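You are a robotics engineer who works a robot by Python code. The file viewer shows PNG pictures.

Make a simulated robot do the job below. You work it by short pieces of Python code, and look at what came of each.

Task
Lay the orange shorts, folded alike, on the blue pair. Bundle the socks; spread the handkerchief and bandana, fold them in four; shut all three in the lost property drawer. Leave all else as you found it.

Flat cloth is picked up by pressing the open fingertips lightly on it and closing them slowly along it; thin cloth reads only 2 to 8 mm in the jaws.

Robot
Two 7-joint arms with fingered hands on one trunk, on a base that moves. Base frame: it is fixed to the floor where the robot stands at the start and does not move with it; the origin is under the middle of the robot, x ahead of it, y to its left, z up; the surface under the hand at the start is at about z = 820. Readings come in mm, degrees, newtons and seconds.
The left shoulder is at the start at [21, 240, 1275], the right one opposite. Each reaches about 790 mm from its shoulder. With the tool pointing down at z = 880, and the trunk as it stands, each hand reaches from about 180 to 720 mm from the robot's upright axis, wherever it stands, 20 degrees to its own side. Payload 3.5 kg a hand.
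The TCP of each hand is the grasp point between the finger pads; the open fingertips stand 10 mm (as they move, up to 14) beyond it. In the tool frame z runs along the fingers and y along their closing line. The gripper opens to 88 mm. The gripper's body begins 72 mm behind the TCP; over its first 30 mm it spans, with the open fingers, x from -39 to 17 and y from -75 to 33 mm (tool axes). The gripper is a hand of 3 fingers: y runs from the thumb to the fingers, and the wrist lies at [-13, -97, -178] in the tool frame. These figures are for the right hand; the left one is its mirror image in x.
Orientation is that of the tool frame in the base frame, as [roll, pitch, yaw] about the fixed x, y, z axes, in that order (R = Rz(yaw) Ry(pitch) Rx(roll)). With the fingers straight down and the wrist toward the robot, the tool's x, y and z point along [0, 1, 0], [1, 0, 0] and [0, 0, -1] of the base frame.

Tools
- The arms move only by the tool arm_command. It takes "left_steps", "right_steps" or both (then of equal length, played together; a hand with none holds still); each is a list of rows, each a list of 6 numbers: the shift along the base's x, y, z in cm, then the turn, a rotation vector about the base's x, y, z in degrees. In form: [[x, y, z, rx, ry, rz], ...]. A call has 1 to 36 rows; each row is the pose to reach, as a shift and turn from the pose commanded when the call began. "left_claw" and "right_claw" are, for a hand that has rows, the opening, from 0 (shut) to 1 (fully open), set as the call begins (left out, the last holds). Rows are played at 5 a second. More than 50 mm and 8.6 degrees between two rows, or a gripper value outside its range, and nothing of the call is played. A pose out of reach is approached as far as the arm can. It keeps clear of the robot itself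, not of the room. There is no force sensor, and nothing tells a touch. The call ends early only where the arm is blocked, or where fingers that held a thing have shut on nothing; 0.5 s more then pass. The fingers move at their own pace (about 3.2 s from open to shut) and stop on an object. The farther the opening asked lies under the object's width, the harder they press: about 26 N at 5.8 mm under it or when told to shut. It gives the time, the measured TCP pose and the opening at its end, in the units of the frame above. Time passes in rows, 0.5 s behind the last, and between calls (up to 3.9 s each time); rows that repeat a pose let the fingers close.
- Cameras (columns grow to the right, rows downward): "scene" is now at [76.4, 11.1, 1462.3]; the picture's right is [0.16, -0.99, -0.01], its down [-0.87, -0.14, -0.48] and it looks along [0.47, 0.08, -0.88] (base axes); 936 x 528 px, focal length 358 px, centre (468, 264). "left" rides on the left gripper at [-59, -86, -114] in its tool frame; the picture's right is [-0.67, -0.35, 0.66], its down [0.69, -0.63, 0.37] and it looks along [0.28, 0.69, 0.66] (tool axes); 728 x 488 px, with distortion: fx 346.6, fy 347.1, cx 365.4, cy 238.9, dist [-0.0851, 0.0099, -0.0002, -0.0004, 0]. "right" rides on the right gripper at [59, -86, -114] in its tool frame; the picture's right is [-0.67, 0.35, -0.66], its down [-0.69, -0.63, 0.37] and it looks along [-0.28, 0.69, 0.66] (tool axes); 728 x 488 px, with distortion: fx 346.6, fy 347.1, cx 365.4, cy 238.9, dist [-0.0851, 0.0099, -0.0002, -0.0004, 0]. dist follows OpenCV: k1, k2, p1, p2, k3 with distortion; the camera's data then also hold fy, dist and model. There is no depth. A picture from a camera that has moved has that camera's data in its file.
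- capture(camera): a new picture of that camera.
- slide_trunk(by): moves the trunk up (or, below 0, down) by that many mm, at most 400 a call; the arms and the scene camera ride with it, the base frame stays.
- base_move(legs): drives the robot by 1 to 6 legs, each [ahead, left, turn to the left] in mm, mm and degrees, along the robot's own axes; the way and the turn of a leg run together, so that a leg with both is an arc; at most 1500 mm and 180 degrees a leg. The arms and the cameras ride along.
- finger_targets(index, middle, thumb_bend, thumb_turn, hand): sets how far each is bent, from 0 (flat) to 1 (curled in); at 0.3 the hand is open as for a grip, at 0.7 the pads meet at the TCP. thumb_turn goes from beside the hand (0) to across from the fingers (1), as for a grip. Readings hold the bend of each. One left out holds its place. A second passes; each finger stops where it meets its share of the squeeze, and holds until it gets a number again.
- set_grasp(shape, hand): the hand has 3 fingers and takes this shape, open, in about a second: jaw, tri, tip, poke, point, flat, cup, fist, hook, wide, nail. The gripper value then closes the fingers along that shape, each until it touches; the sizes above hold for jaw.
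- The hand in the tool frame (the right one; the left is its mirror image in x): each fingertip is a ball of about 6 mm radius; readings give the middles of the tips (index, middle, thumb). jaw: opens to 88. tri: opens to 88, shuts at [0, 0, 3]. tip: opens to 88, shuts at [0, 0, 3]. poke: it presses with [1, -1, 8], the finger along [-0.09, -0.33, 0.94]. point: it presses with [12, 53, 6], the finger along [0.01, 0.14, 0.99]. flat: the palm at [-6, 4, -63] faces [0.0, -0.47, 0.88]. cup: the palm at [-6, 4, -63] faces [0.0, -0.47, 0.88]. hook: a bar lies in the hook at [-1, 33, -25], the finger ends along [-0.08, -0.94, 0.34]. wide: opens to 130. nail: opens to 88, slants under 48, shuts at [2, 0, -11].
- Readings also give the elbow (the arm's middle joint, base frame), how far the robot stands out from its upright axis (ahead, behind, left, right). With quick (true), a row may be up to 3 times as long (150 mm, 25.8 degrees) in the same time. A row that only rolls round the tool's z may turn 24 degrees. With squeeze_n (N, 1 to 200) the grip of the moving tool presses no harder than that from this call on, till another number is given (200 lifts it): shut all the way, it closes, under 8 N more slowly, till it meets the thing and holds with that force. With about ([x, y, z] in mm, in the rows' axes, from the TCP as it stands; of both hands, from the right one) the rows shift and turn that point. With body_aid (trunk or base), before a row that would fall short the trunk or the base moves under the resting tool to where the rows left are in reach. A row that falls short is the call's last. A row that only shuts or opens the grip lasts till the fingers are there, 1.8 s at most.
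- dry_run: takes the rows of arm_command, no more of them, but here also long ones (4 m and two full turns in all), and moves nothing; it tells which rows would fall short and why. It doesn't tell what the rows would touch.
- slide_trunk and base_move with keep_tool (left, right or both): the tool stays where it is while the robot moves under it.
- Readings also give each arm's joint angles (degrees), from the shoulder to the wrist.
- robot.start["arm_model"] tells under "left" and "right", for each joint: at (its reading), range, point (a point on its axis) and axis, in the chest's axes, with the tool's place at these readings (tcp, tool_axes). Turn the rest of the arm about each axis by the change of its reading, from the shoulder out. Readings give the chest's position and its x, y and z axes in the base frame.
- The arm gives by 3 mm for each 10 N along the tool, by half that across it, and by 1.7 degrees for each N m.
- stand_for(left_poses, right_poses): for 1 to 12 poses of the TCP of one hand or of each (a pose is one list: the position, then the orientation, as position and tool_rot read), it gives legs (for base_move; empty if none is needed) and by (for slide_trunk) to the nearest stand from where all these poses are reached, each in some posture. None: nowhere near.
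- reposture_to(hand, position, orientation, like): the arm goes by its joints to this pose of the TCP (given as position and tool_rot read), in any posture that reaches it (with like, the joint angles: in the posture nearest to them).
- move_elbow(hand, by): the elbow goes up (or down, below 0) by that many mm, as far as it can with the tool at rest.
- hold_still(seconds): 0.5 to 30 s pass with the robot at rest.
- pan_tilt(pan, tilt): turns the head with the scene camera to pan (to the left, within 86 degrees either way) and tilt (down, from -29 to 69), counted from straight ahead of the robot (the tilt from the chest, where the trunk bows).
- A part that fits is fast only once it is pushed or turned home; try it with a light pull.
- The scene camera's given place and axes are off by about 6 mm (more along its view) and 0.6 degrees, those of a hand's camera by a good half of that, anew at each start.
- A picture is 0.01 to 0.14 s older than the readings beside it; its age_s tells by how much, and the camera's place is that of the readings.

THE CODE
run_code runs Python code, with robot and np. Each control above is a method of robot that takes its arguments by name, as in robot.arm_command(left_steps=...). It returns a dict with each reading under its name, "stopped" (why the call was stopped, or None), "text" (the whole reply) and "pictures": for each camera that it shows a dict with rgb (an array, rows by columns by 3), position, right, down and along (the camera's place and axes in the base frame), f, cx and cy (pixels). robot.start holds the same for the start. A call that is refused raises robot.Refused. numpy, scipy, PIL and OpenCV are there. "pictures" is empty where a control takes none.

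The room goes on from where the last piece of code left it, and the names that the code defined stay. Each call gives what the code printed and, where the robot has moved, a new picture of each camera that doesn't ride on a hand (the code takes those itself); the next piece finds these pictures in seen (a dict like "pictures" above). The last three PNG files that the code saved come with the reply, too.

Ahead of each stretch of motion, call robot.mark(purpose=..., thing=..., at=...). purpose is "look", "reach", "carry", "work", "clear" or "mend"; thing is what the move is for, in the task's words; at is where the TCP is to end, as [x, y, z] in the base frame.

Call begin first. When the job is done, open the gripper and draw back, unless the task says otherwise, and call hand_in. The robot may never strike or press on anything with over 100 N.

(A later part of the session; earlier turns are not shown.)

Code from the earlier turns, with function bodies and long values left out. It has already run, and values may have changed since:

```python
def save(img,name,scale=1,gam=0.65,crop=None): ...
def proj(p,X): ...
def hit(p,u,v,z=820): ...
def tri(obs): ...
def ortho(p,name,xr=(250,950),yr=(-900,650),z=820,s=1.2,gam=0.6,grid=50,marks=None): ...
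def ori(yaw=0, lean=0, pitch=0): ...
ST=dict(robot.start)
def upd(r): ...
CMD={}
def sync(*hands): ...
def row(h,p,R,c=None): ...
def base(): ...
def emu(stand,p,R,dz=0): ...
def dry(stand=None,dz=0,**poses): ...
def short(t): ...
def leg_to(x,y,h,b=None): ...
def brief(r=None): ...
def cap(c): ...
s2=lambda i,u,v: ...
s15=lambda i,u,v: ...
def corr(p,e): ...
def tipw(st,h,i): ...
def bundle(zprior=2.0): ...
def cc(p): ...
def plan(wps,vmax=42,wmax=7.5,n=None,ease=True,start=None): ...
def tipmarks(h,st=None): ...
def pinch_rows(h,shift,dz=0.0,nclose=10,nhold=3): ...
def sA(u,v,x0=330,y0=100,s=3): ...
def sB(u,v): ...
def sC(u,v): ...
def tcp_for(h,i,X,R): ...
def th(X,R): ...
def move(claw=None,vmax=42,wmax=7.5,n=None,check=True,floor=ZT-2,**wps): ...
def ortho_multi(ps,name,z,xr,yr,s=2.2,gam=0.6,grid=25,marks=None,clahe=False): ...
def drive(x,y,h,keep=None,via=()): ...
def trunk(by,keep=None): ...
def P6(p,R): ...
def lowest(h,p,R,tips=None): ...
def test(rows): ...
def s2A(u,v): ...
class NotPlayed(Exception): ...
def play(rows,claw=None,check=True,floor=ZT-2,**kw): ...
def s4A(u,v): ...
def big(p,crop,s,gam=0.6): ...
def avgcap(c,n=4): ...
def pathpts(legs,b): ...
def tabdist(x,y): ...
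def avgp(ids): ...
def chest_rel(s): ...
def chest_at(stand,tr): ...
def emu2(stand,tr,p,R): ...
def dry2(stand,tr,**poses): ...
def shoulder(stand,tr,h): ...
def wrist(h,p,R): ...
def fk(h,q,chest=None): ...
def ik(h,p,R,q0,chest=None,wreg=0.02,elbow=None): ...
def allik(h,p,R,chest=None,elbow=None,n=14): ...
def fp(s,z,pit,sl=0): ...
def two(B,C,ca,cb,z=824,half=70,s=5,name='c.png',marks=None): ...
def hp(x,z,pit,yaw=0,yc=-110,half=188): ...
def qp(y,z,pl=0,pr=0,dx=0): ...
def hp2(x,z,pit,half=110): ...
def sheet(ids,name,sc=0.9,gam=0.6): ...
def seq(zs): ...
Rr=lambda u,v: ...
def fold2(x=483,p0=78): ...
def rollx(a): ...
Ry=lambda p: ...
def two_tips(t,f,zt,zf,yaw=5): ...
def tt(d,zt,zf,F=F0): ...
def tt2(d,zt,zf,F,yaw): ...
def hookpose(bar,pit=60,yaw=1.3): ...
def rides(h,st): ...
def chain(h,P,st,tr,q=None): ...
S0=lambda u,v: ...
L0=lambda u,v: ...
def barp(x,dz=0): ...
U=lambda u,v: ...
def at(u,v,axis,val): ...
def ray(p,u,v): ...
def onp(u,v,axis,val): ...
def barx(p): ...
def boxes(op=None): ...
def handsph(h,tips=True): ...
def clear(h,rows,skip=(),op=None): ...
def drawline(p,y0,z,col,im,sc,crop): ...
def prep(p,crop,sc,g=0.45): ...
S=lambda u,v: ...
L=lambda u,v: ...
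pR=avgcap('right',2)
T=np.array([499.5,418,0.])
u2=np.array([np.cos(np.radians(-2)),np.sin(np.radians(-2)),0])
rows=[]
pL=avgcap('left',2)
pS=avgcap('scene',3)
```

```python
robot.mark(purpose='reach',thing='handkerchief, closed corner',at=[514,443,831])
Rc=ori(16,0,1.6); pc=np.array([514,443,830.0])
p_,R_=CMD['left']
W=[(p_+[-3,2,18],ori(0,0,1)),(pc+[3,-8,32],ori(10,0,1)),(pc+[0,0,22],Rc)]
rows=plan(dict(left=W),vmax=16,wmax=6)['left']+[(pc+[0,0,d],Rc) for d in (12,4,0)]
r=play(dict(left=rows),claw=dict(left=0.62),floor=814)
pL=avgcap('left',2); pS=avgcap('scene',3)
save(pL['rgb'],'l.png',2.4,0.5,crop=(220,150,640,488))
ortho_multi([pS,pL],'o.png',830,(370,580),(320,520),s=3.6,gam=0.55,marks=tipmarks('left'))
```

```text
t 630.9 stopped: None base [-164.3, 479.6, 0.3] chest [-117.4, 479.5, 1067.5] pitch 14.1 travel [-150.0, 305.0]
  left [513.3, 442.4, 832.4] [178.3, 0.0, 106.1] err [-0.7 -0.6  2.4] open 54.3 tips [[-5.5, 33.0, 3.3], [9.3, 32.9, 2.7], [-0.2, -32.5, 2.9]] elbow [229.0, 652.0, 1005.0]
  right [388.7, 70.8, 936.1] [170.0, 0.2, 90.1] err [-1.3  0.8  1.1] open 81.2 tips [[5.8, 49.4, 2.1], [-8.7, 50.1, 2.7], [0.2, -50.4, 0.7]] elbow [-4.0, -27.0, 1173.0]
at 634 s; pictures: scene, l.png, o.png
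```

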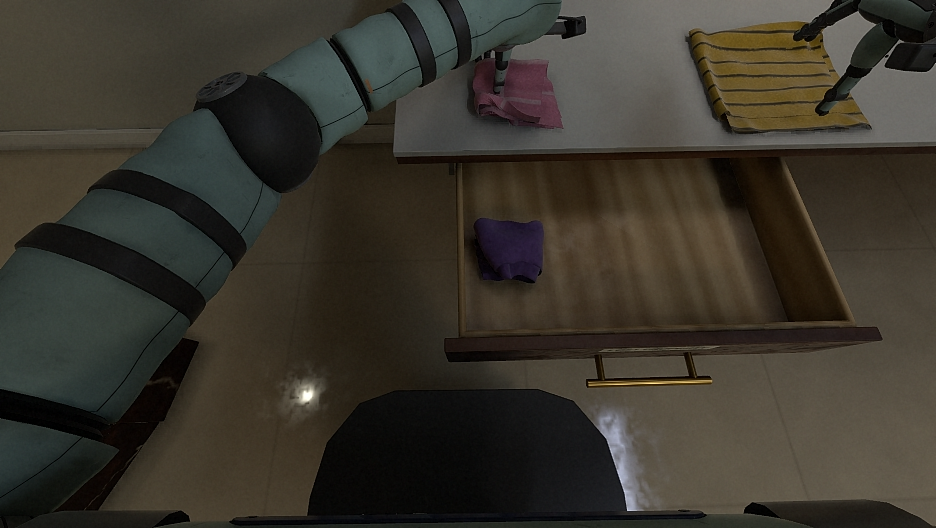

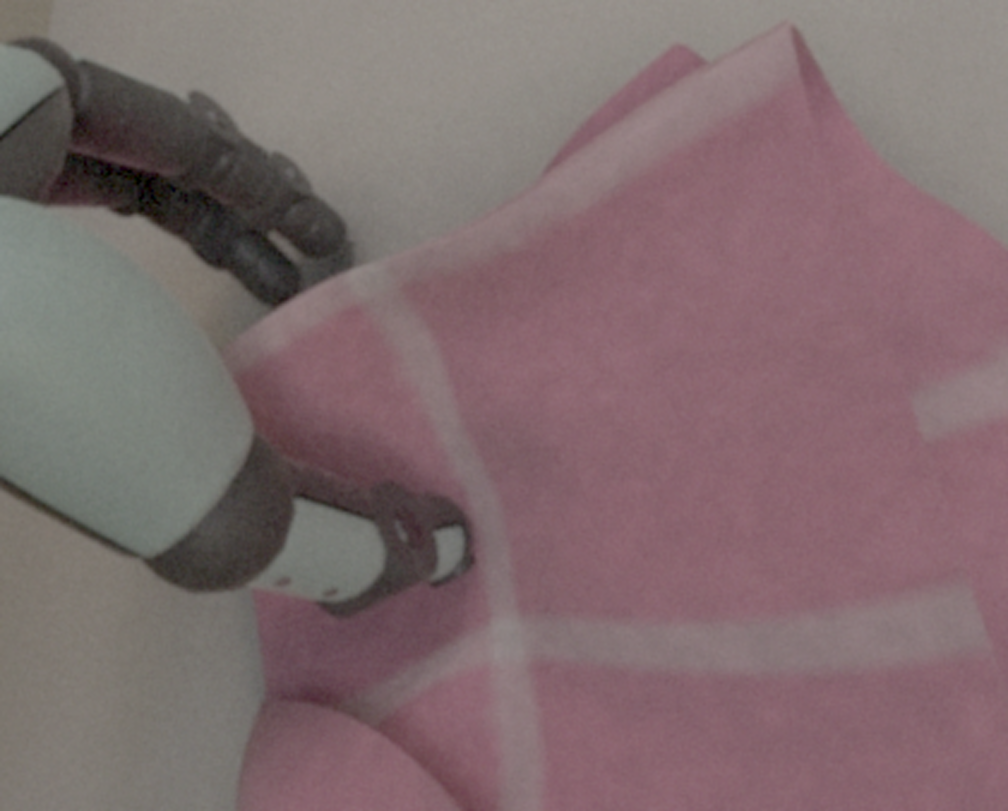

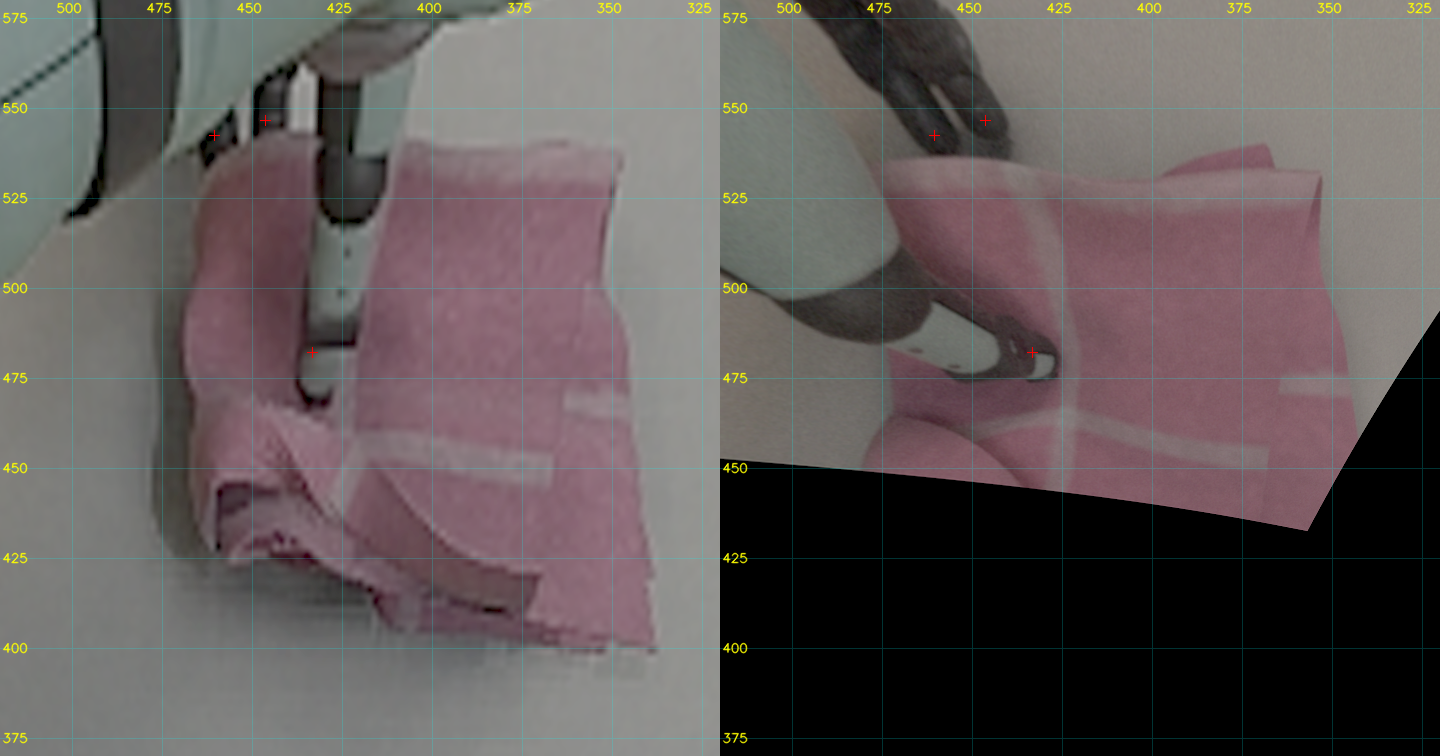

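```python
Rc2=ori(16,0,0); u16=np.array([np.cos(np.radians(16)),np.sin(np.radians(16)),0]); pc2=np.array([514,443,829.3])
rows=[(pc2-u16*26*min(1,(i+1)/10),Rc2) for i in range(13)]
r=play(dict(left=rows),claw=dict(left=0),floor=814)
pL=avgcap('left',2); save(pL['rgb'],'l0.png',2.4,0.5,crop=(220,150,640,488))
if ST['left_fingertips'][2][1]<-3:
    robot.mark(purpose='carry',thing='handkerchief into the lost property drawer',at=[268,315,712])
    r=move(left=[(np.array([486,434,855.]),ori(16,0,-6)),(np.array([466,424,900.]),ori(16,0,-18)),(np.array([440,412,950.]),ori(15,0,-28))],vmax=18,floor=814)
    pL=avgcap('left',2); pS=avgcap('scene',3)
    save(pL['rgb'],'l.png',3.5,0.5,crop=(260,130,620,460)); save(pS['rgb'],'s.png',7,0.55,crop=(440,0,600,150))
```

```text
t 639.0 stopped: None base [-164.3, 479.6, 0.3] chest [-116.9, 479.5, 1066.4] pitch 14.2 travel [-150.0, 305.0]
  left [488.9, 435.4, 832.0] [-179.9, 0.1, 106.0] err [-0.1 -0.4  2.7] open 0.0 tips [[-5.9, 1.0, 3.5], [9.6, 3.8, 4.3], [1.3, -10.9, 3.1]] elbow [231.0, 662.0, 1001.0]
  right [389.0, 70.7, 935.8] [170.1, 0.2, 90.1] err [-1.   0.7  0.8] open 81.2 tips [[5.8, 49.4, 2.1], [-8.7, 50.1, 2.7], [0.2, -50.4, 0.7]] elbow [-4.0, -27.0, 1171.0]
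t 643.9 stopped: None base [-164.3, 479.6, 0.3] chest [-115.9, 479.3, 1066.3] pitch 14.3 travel [-150.0, 305.0]
  left [439.3, 411.6, 949.9] [-152.2, 0.0, 104.9] err [-0.7 -0.4 -0.1] open 0.0 tips [[-5.0, 0.6, 3.5], [9.6, 3.8, 4.3], [1.3, -10.9, 3.1]] elbow [228.0, 617.0, 1080.0]
  right [389.4, 70.7, 935.6] [170.1, 0.2, 90.1] err [-0.6  0.7  0.6] open 81.2 tips [[5.8, 49.4, 2.1], [-8.7, 50.1, 2.7], [0.2, -50.4, 0.7]] elbow [-5.0, -27.0, 1171.0]
at 647 s; pictures: scene, l0.png, l.png, s.png
```

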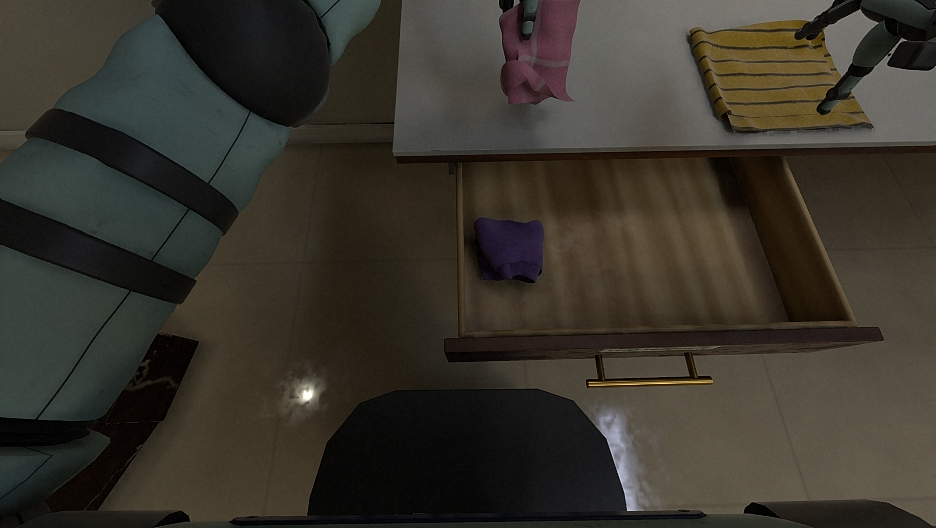

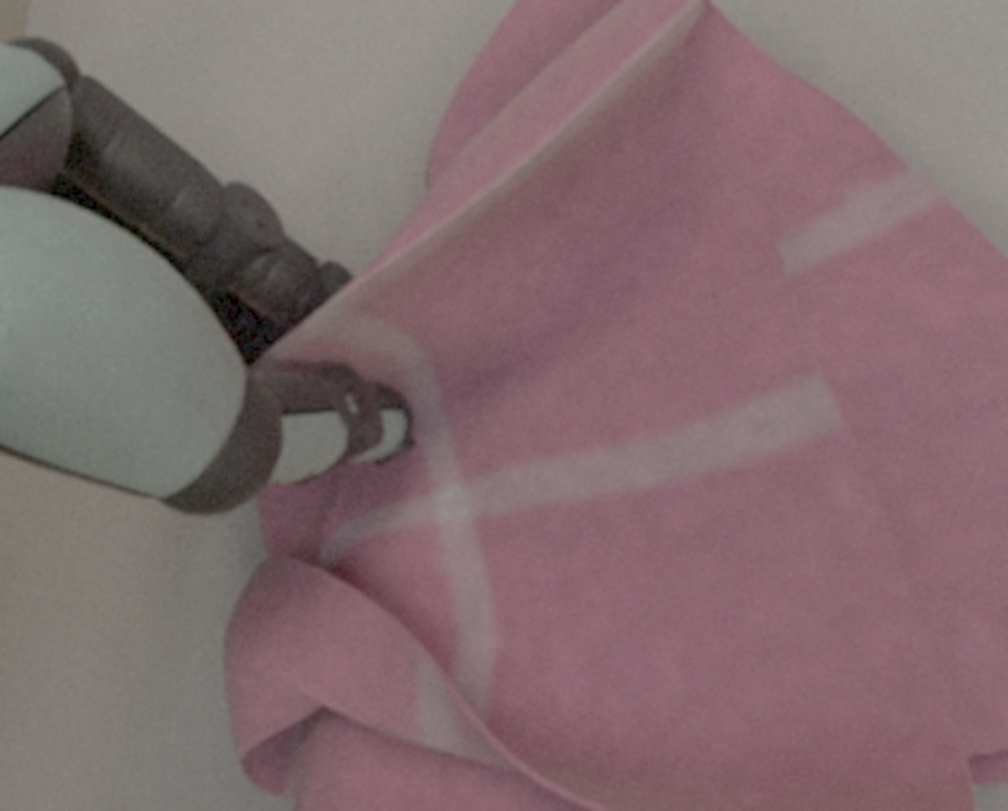

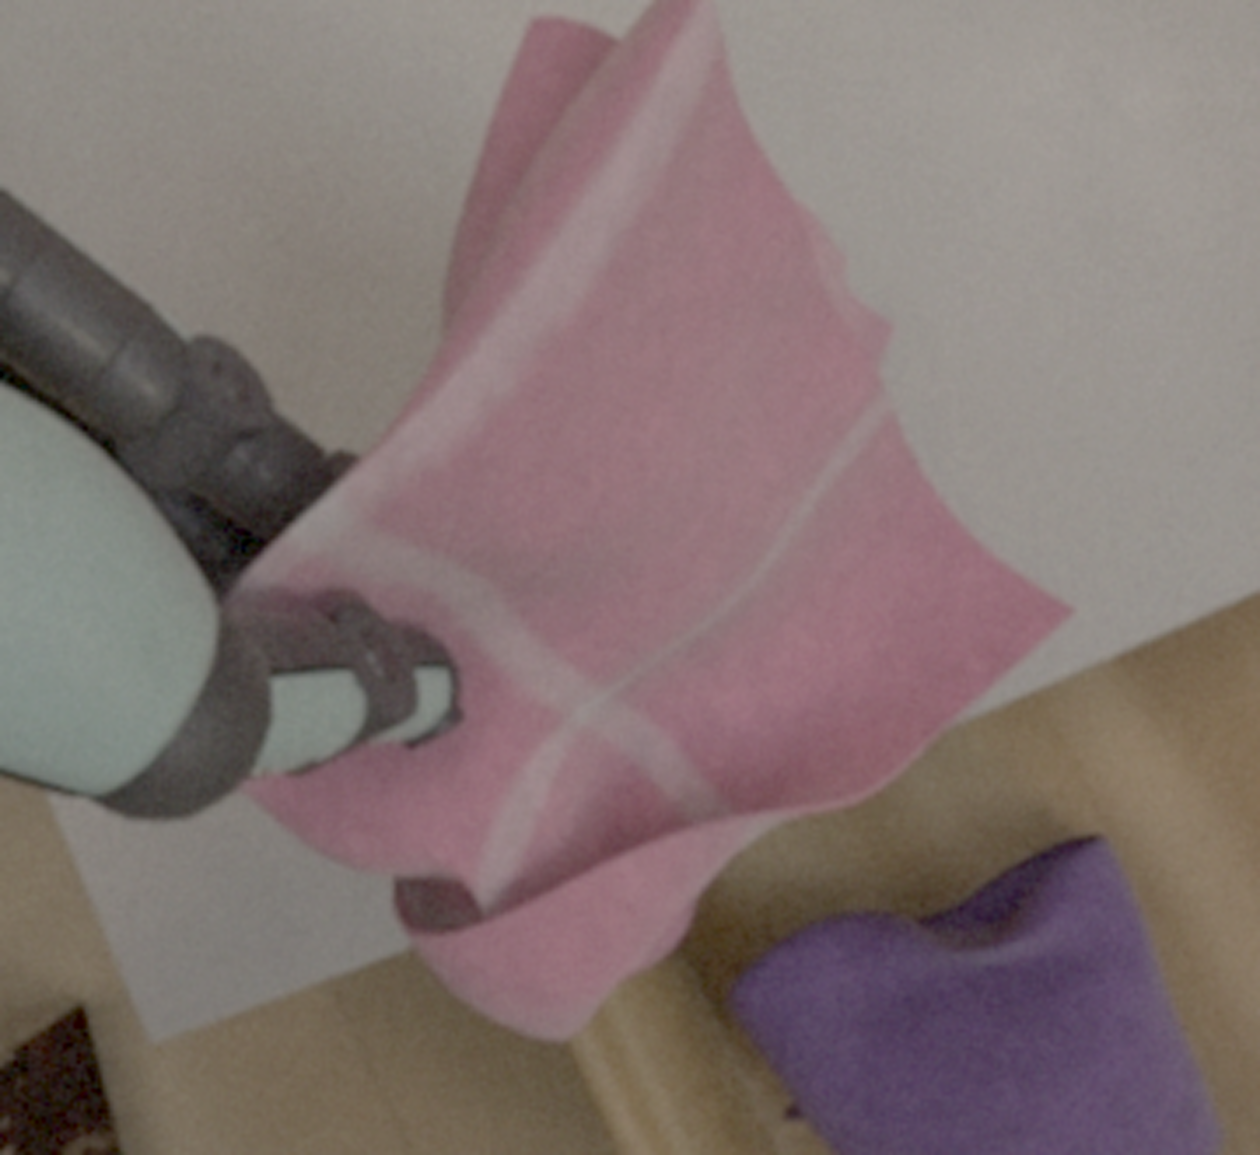

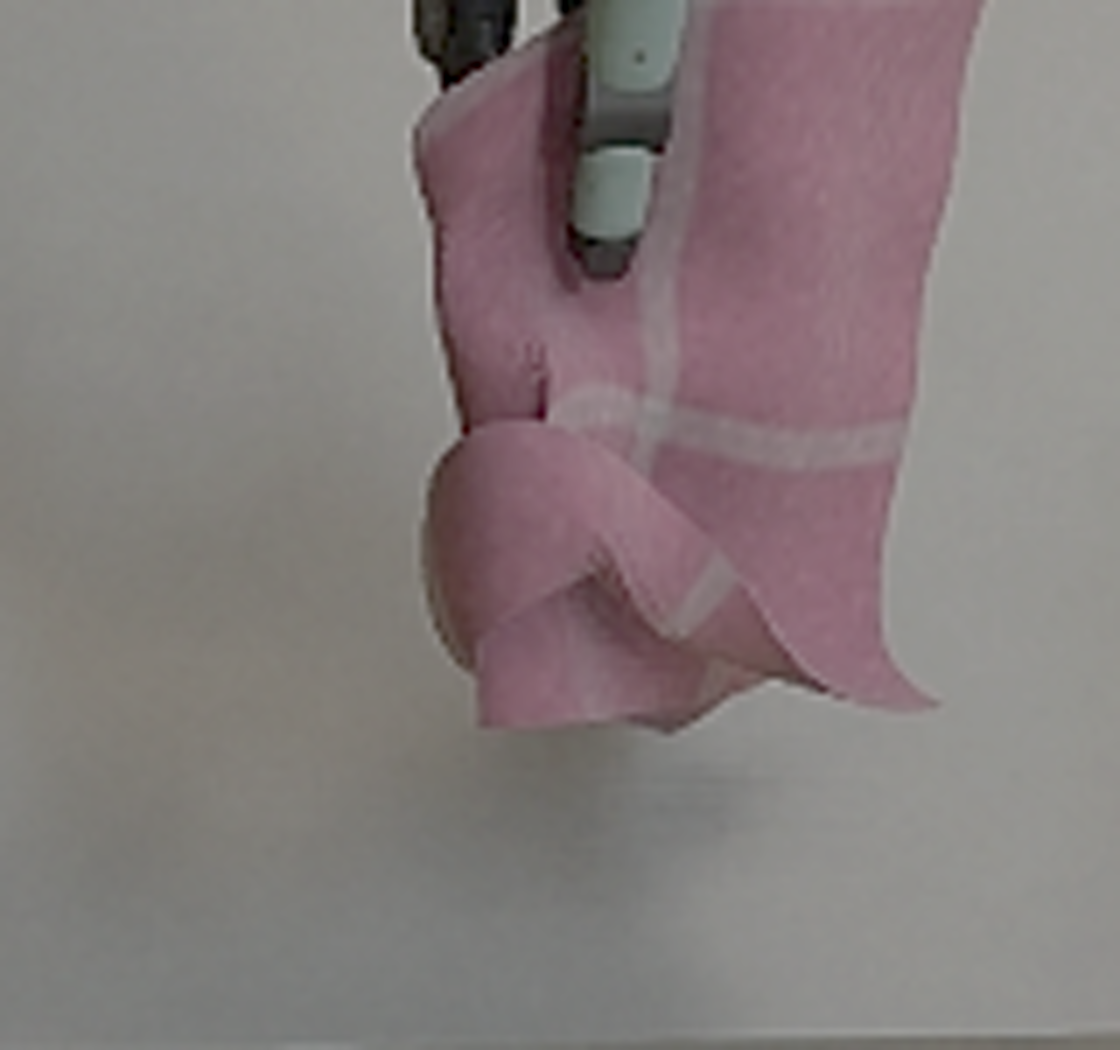

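```python
Cc=cc(pL); tcp=np.array(ST['left_position'])
for nm,(u,v),Ls in [('inner corner',(890,325),(120,130,140)),('bottom crease end',(533,18),(80,88,96))]:
    d=ray(Cc,260+u/3.5-0.36,130+v/3.5-0.36)
    for Lr in Ls:
        b_=(Cc['position']-tcp)@d; c_=np.sum((Cc['position']-tcp)**2)-Lr**2; t=-b_+np.sqrt(b_*b_-c_); print(nm,Lr,np.round(Cc['position']+t*d-tcp))
S=lambda u,v:(cc(pS),440+u/7-0.43,v/7-0.43); L=lambda u,v:(cc(pL),260+u/3.5-0.36,130+v/3.5-0.36)
print('top corner',np.round(tri([L(1074,609),S(940,706)])[0]-tcp),'second crease end',np.round(tri([L(678,945),S(480,725)])[0]-tcp),np.round(hit(*S(690,805),821)-tcp))
for pe,yw in ((-40,12),(-45,10)):
    W=[(np.array([340,345,955.]),ori(yw,0,-32)),(np.array([215,290,900.]),ori(yw,0,pe+4)),(np.array([178,282,818.]),ori(yw,0,pe)),(np.array([215,298,770.]),ori(yw,0,pe)),(np.array([245,312,735.]),ori(yw,0,-30)),(np.array([262,320,709.]),ori(yw+3,0,-15))]
    rows=plan(dict(left=W),vmax=30); print(pe,clear('left',rows['left']),dry(**rows)); chain('left',W,base(),-200)
```

```text
inner corner 120 [  9. -70. -97.]
inner corner 130 [  10.  -71. -109.]
inner corner 140 [  11.  -71. -120.]
bottom crease end 80 [ 61. -49. -16.]
bottom crease end 88 [ 67. -48. -31.]
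bottom crease end 96 [ 72. -47. -43.]
top corner [-44. -74. -68.] second crease end [-64.   8. -56.] [  -7.  -41. -129.]
-40 {'floor': (6, 19, 11)} every row is in reach
    [340. 345. 955.] [ 106.    6.  -51.   57.  121. -136.  131.] 0.0 elbow [ 227.  608. 1078.] wrist [ 349.  360. 1157.]
    [215. 290. 900.] [ 102.    0.  -60.   75.  124. -129.  150.] 0.0 elbow [ 218.  589. 1044.] wrist [ 238.  308. 1101.]
    [178. 282. 818.] [  90.   -4.  -64.   77.  113. -122.  147.] 0.0 elbow [202. 588. 981.] wrist [ 215.  303. 1017.]
    [215. 298. 770.] [  84.   -3.  -64.   70.  104. -117.  136.] 0.0 elbow [197. 600. 954.] wrist [252. 319. 969.]
    [245. 312. 735.] [  82.   -2.  -68.   71.   92. -113.  133.] 0.0 elbow [195. 608. 944.] wrist [247. 326. 938.]
    [262. 320. 709.] [  82.   -2.  -76.   73.   79. -113.  143.] 0.0 elbow [191. 605. 938.] wrist [213. 320. 906.]
-45 {'floor': (6, 22, 11)} every row is in reach
    [340. 345. 955.] [ 106.    5.  -50.   57.  121. -136.  129.] 0.0 elbow [ 227.  607. 1077.] wrist [ 350.  360. 1157.]
    [215. 290. 900.] [ 100.   -0.  -58.   71.  126. -129.  145.] 0.0 elbow [ 216.  588. 1038.] wrist [ 256.  310. 1098.]
    [178. 282. 818.] [  89.   -4.  -62.   73.  115. -122.  142.] 0.0 elbow [200. 587. 975.] wrist [ 232.  305. 1012.]
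    [215. 298. 770.] [  83.   -4.  -62.   66.  107. -118.  130.] 0.0 elbow [194. 597. 950.] wrist [269. 321. 964.]
    [245. 312. 735.] [  82.   -2.  -68.   70.   91. -113.  131.] 0.0 elbow [194. 608. 941.] wrist [248. 326. 938.]
    [262. 320. 709.] [  81.   -2.  -75.   73.   78. -113.  141.] 0.0 elbow [190. 607. 934.] wrist [213. 322. 906.]
at 650 s; pictures: scene
```

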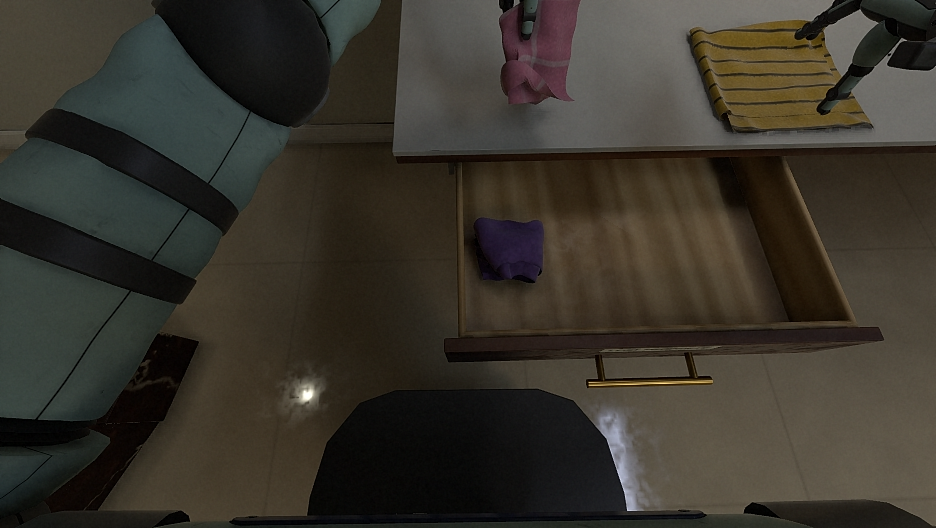

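```python
W=[(np.array([345,345,955.]),ori(12,0,-32)),(np.array([235,285,905.]),ori(12,0,-38)),(np.array([203,274,842.]),ori(12,0,-42)),(np.array([226,285,812.]),ori(12,0,-42)),(np.array([258,298,783.]),ori(12,0,-38))]
W2=[(np.array([283,309,748.]),ori(13,0,-25)),(np.array([300,315,709.]),ori(15,0,-10))]
a=plan(dict(left=W[:3]),vmax=32,ease=True); b=plan(dict(left=W[3:]),vmax=20,start=dict(left=a['left'][-1]))
full=plan(dict(left=W),vmax=26); c=plan(dict(left=W2),vmax=16,start=dict(left=full['left'][-1]))
print(clear('left',full['left']+c['left']),dry(left=full['left']+c['left']))
r=play(full,floor=None)
pL=avgcap('left',2); pS=avgcap('scene',3)
save(pL['rgb'],'l.png',3.5,0.5,crop=(260,130,620,460)); save(pS['rgb'],'s.png',6,0.5,crop=(500,180,700,340))
```

```text
{'floor': (6, 25, 11), 'top': (13, 22, 8)} every row is in reach
t 657.3 stopped: None base [-164.3, 479.6, 0.3] chest [-116.1, 479.0, 1065.9] pitch 14.3 travel [-150.0, 305.0]
  left [256.2, 298.8, 782.3] [-142.2, 0.0, 101.9] err [-1.8  0.8 -0.7] open 0.0 tips [[-5.0, 0.6, 3.5], [9.6, 3.8, 4.3], [1.4, -10.1, 2.7]] elbow [212.0, 598.0, 1004.0]
  right [389.4, 70.6, 935.6] [170.1, 0.2, 90.1] err [-0.6  0.6  0.6] open 81.2 tips [[5.8, 49.4, 2.1], [-8.7, 50.1, 2.7], [0.2, -50.4, 0.7]] elbow [-5.0, -27.0, 1171.0]
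at 660 s; pictures: scene, l.png, s.png
```

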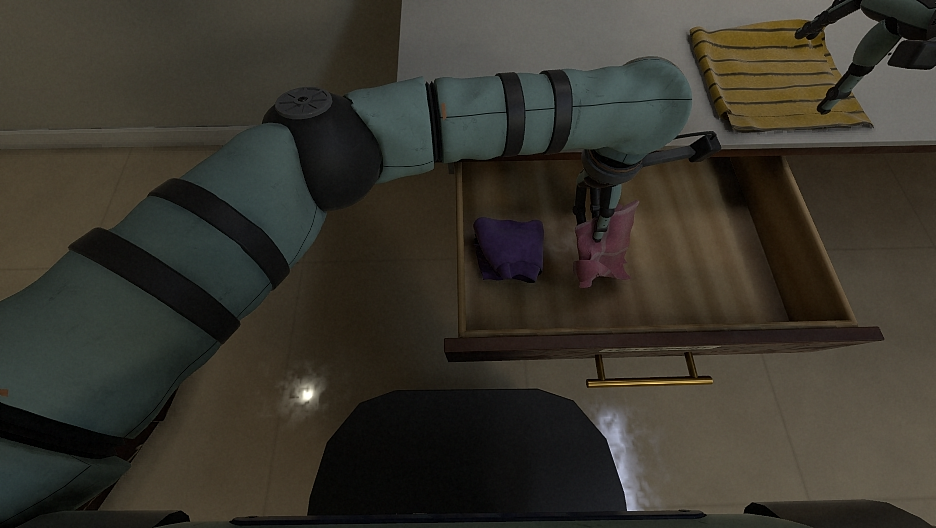

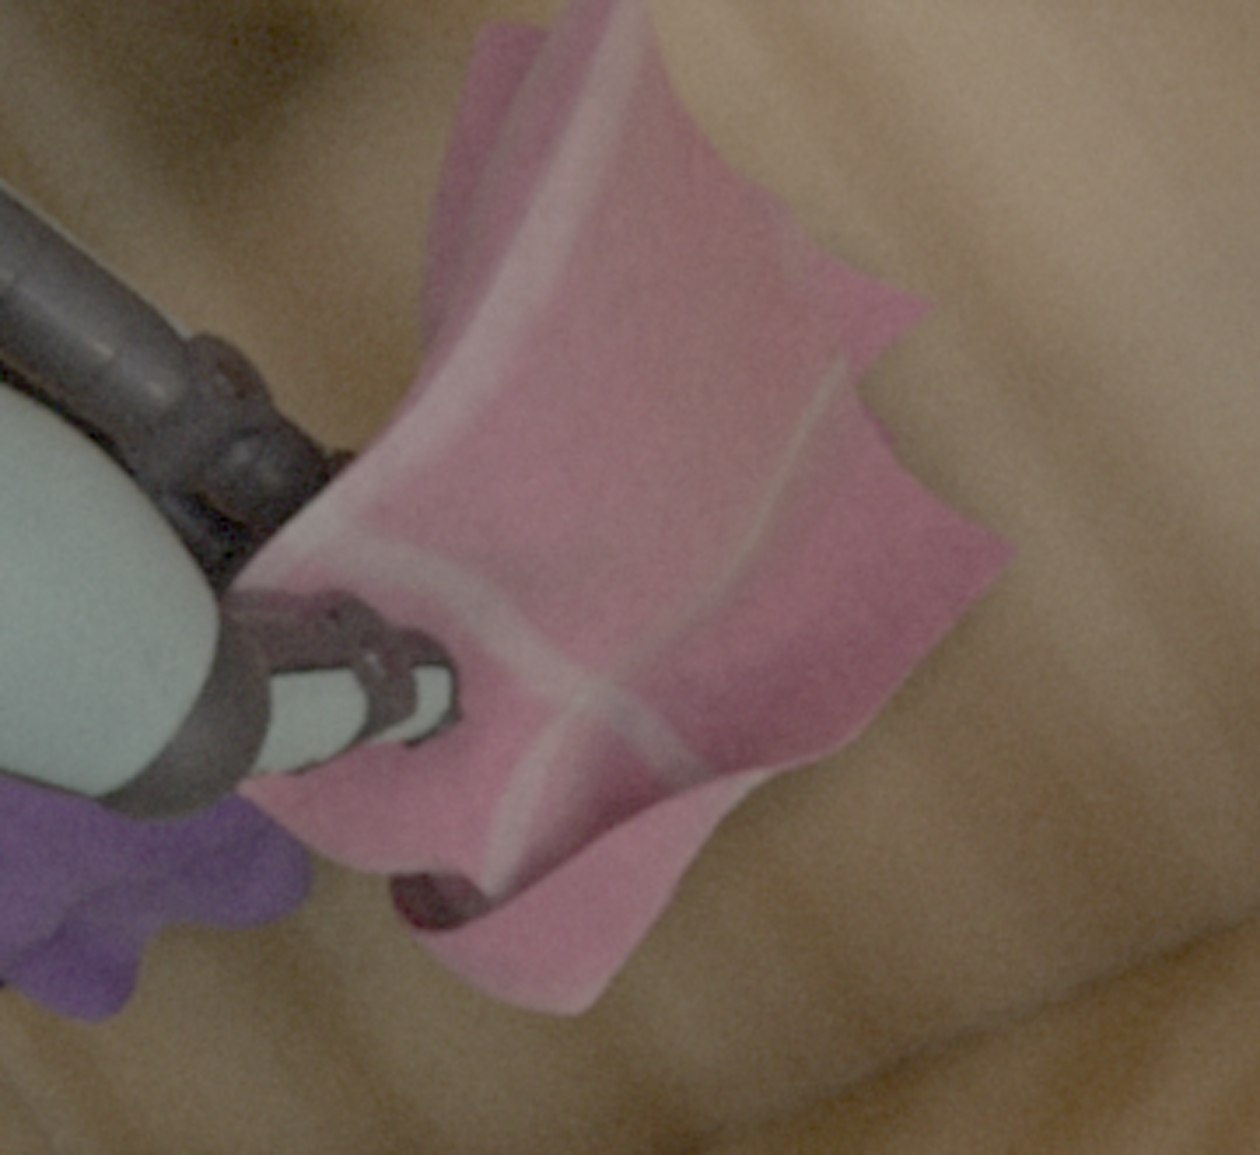

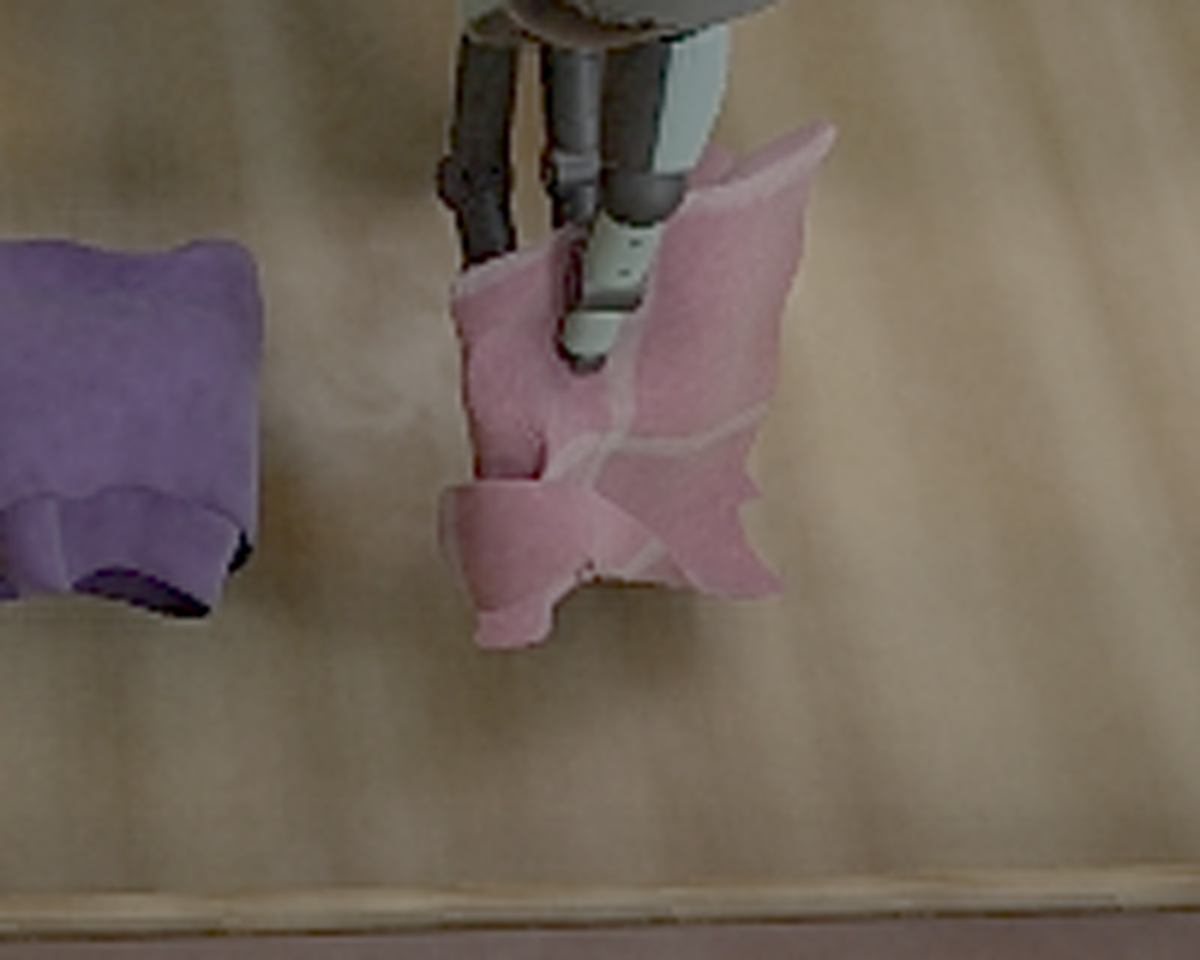

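```python
W2=[(np.array([281,311,748.]),ori(13,0,-25)),(np.array([300,319,709.]),ori(15,0,-10))]
c=plan(dict(left=W2),vmax=15); print(clear('left',c['left']))
r=play(c,floor=None)
pL=avgcap('left',2); pS=avgcap('scene',3)
save(pL['rgb'],'l.png',2.6,0.5,crop=(260,60,728,488)); save(pS['rgb'],'s.png',6,0.5,crop=(500,180,700,340))
```

```text
{'floor': (6, 8, 11), 'top': (15, 5, 8)}
t 665.5 stopped: None base [-164.3, 479.6, 0.3] chest [-116.3, 479.0, 1065.9] pitch 14.3 travel [-150.0, 305.0]
  left [299.9, 318.9, 709.3] [-169.8, -0.3, 104.9] err [-0.1 -0.1  0.3] open 0.0 tips [[-5.0, 0.6, 3.5], [9.6, 3.8, 4.3], [1.4, -10.1, 2.7]] elbow [202.0, 590.0, 984.0]
  right [389.3, 70.6, 935.6] [170.1, 0.2, 90.1] err [-0.7  0.6  0.6] open 81.2 tips [[5.8, 49.4, 2.1], [-8.7, 50.1, 2.7], [0.2, -50.4, 0.7]] elbow [-4.0, -27.0, 1171.0]
at 669 s; pictures: scene, l.png, s.png
```

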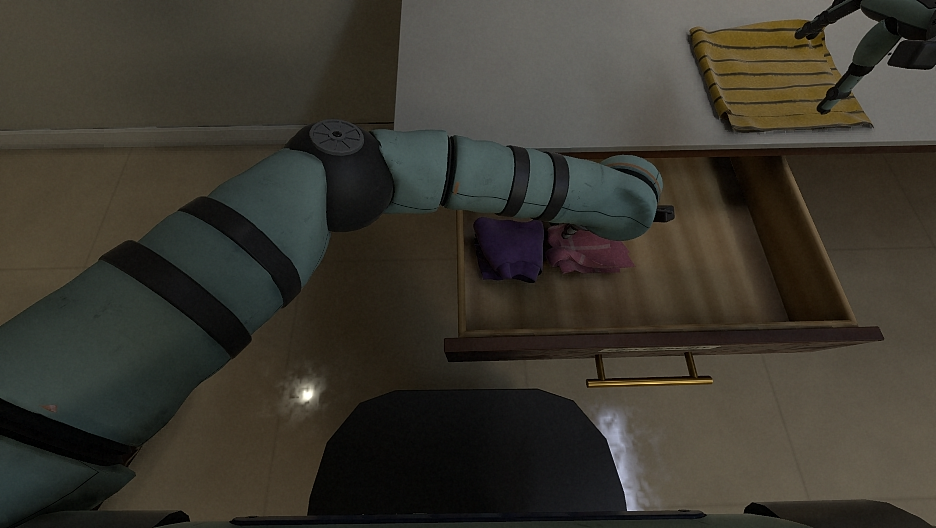

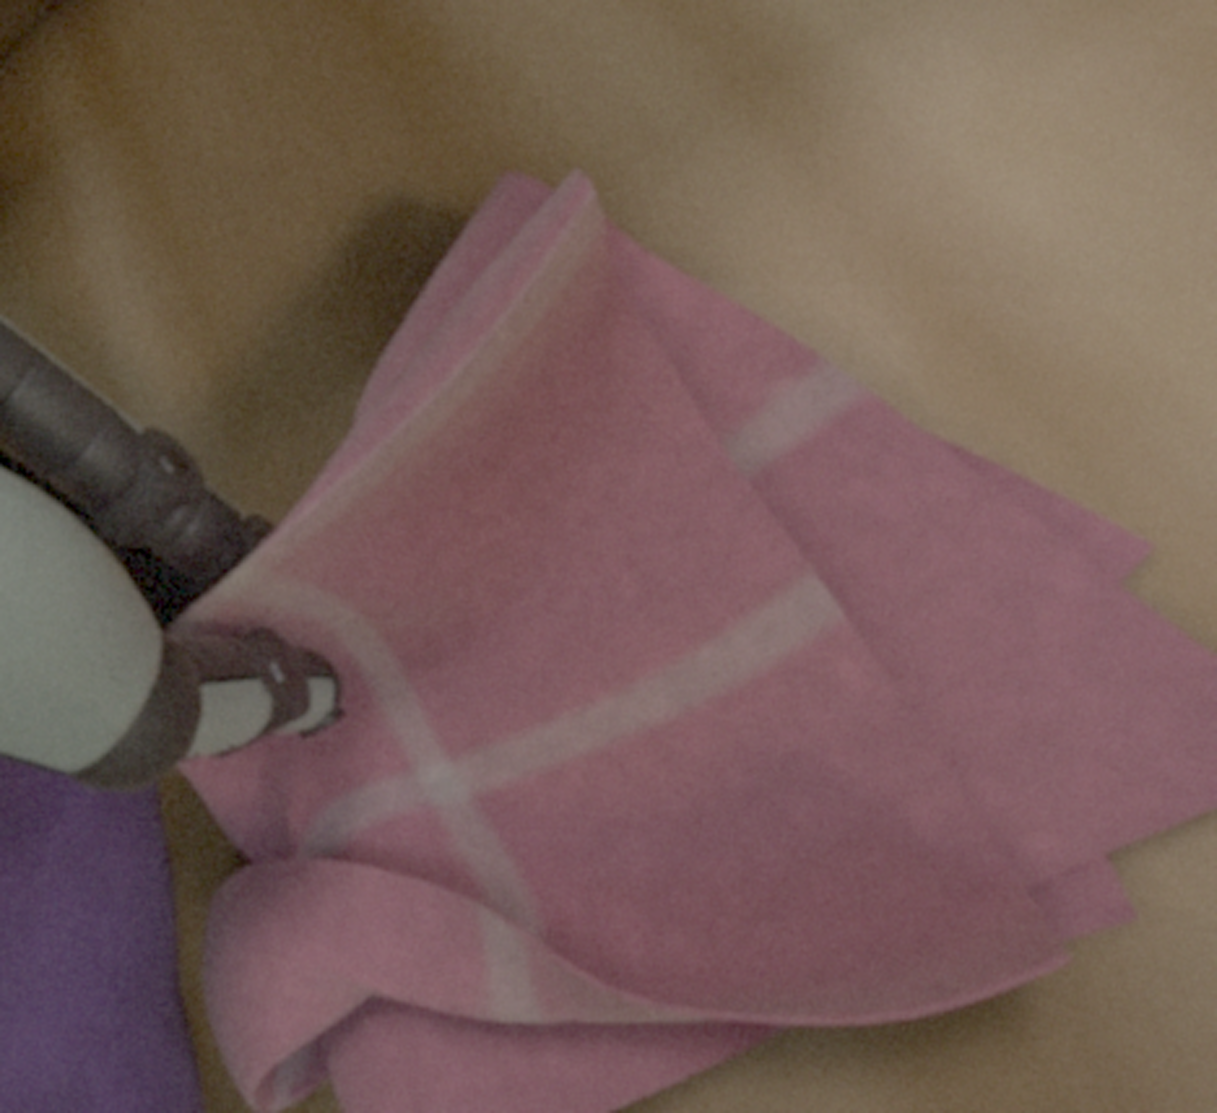

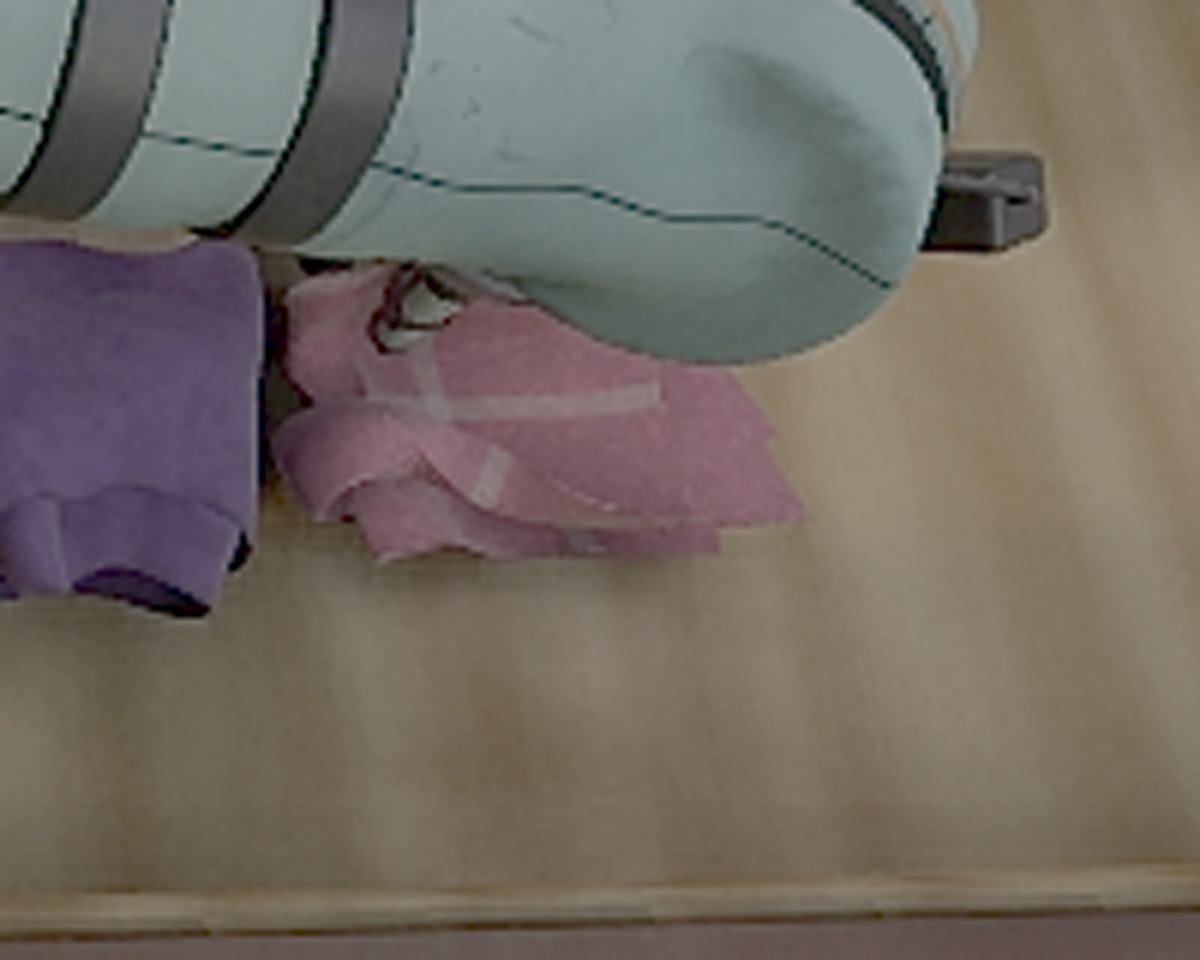

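```python
import inspect
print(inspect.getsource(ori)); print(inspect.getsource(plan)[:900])
ps=avgcap('scene'); pl=avgcap('left')
save(ps['rgb'],'/tmp/a.png',1.6,0.7)
save(pl['rgb'],'/tmp/b.png',1.6,0.6)
ortho_multi([ps],'/tmp/c.png',695,(100,400),(150,500),s=2.5)
```

```text
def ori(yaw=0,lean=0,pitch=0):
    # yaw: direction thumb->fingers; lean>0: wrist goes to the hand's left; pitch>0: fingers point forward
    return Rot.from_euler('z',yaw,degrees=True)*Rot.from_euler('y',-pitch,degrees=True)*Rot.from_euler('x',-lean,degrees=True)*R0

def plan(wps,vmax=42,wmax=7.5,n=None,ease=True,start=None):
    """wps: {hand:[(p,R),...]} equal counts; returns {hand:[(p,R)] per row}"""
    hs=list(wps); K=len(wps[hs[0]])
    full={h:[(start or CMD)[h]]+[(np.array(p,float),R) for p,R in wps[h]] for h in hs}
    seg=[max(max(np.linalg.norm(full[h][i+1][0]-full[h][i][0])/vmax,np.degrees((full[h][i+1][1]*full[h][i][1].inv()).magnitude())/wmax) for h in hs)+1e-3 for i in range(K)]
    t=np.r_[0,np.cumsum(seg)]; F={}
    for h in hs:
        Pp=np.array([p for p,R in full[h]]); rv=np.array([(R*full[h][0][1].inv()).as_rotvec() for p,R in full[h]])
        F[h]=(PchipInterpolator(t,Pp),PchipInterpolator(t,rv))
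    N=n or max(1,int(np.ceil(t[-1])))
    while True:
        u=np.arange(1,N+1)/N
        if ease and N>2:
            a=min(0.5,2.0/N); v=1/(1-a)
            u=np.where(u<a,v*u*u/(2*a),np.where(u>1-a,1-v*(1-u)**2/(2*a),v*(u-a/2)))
at 675 s; pictures: a.png, b.png, c.png
```

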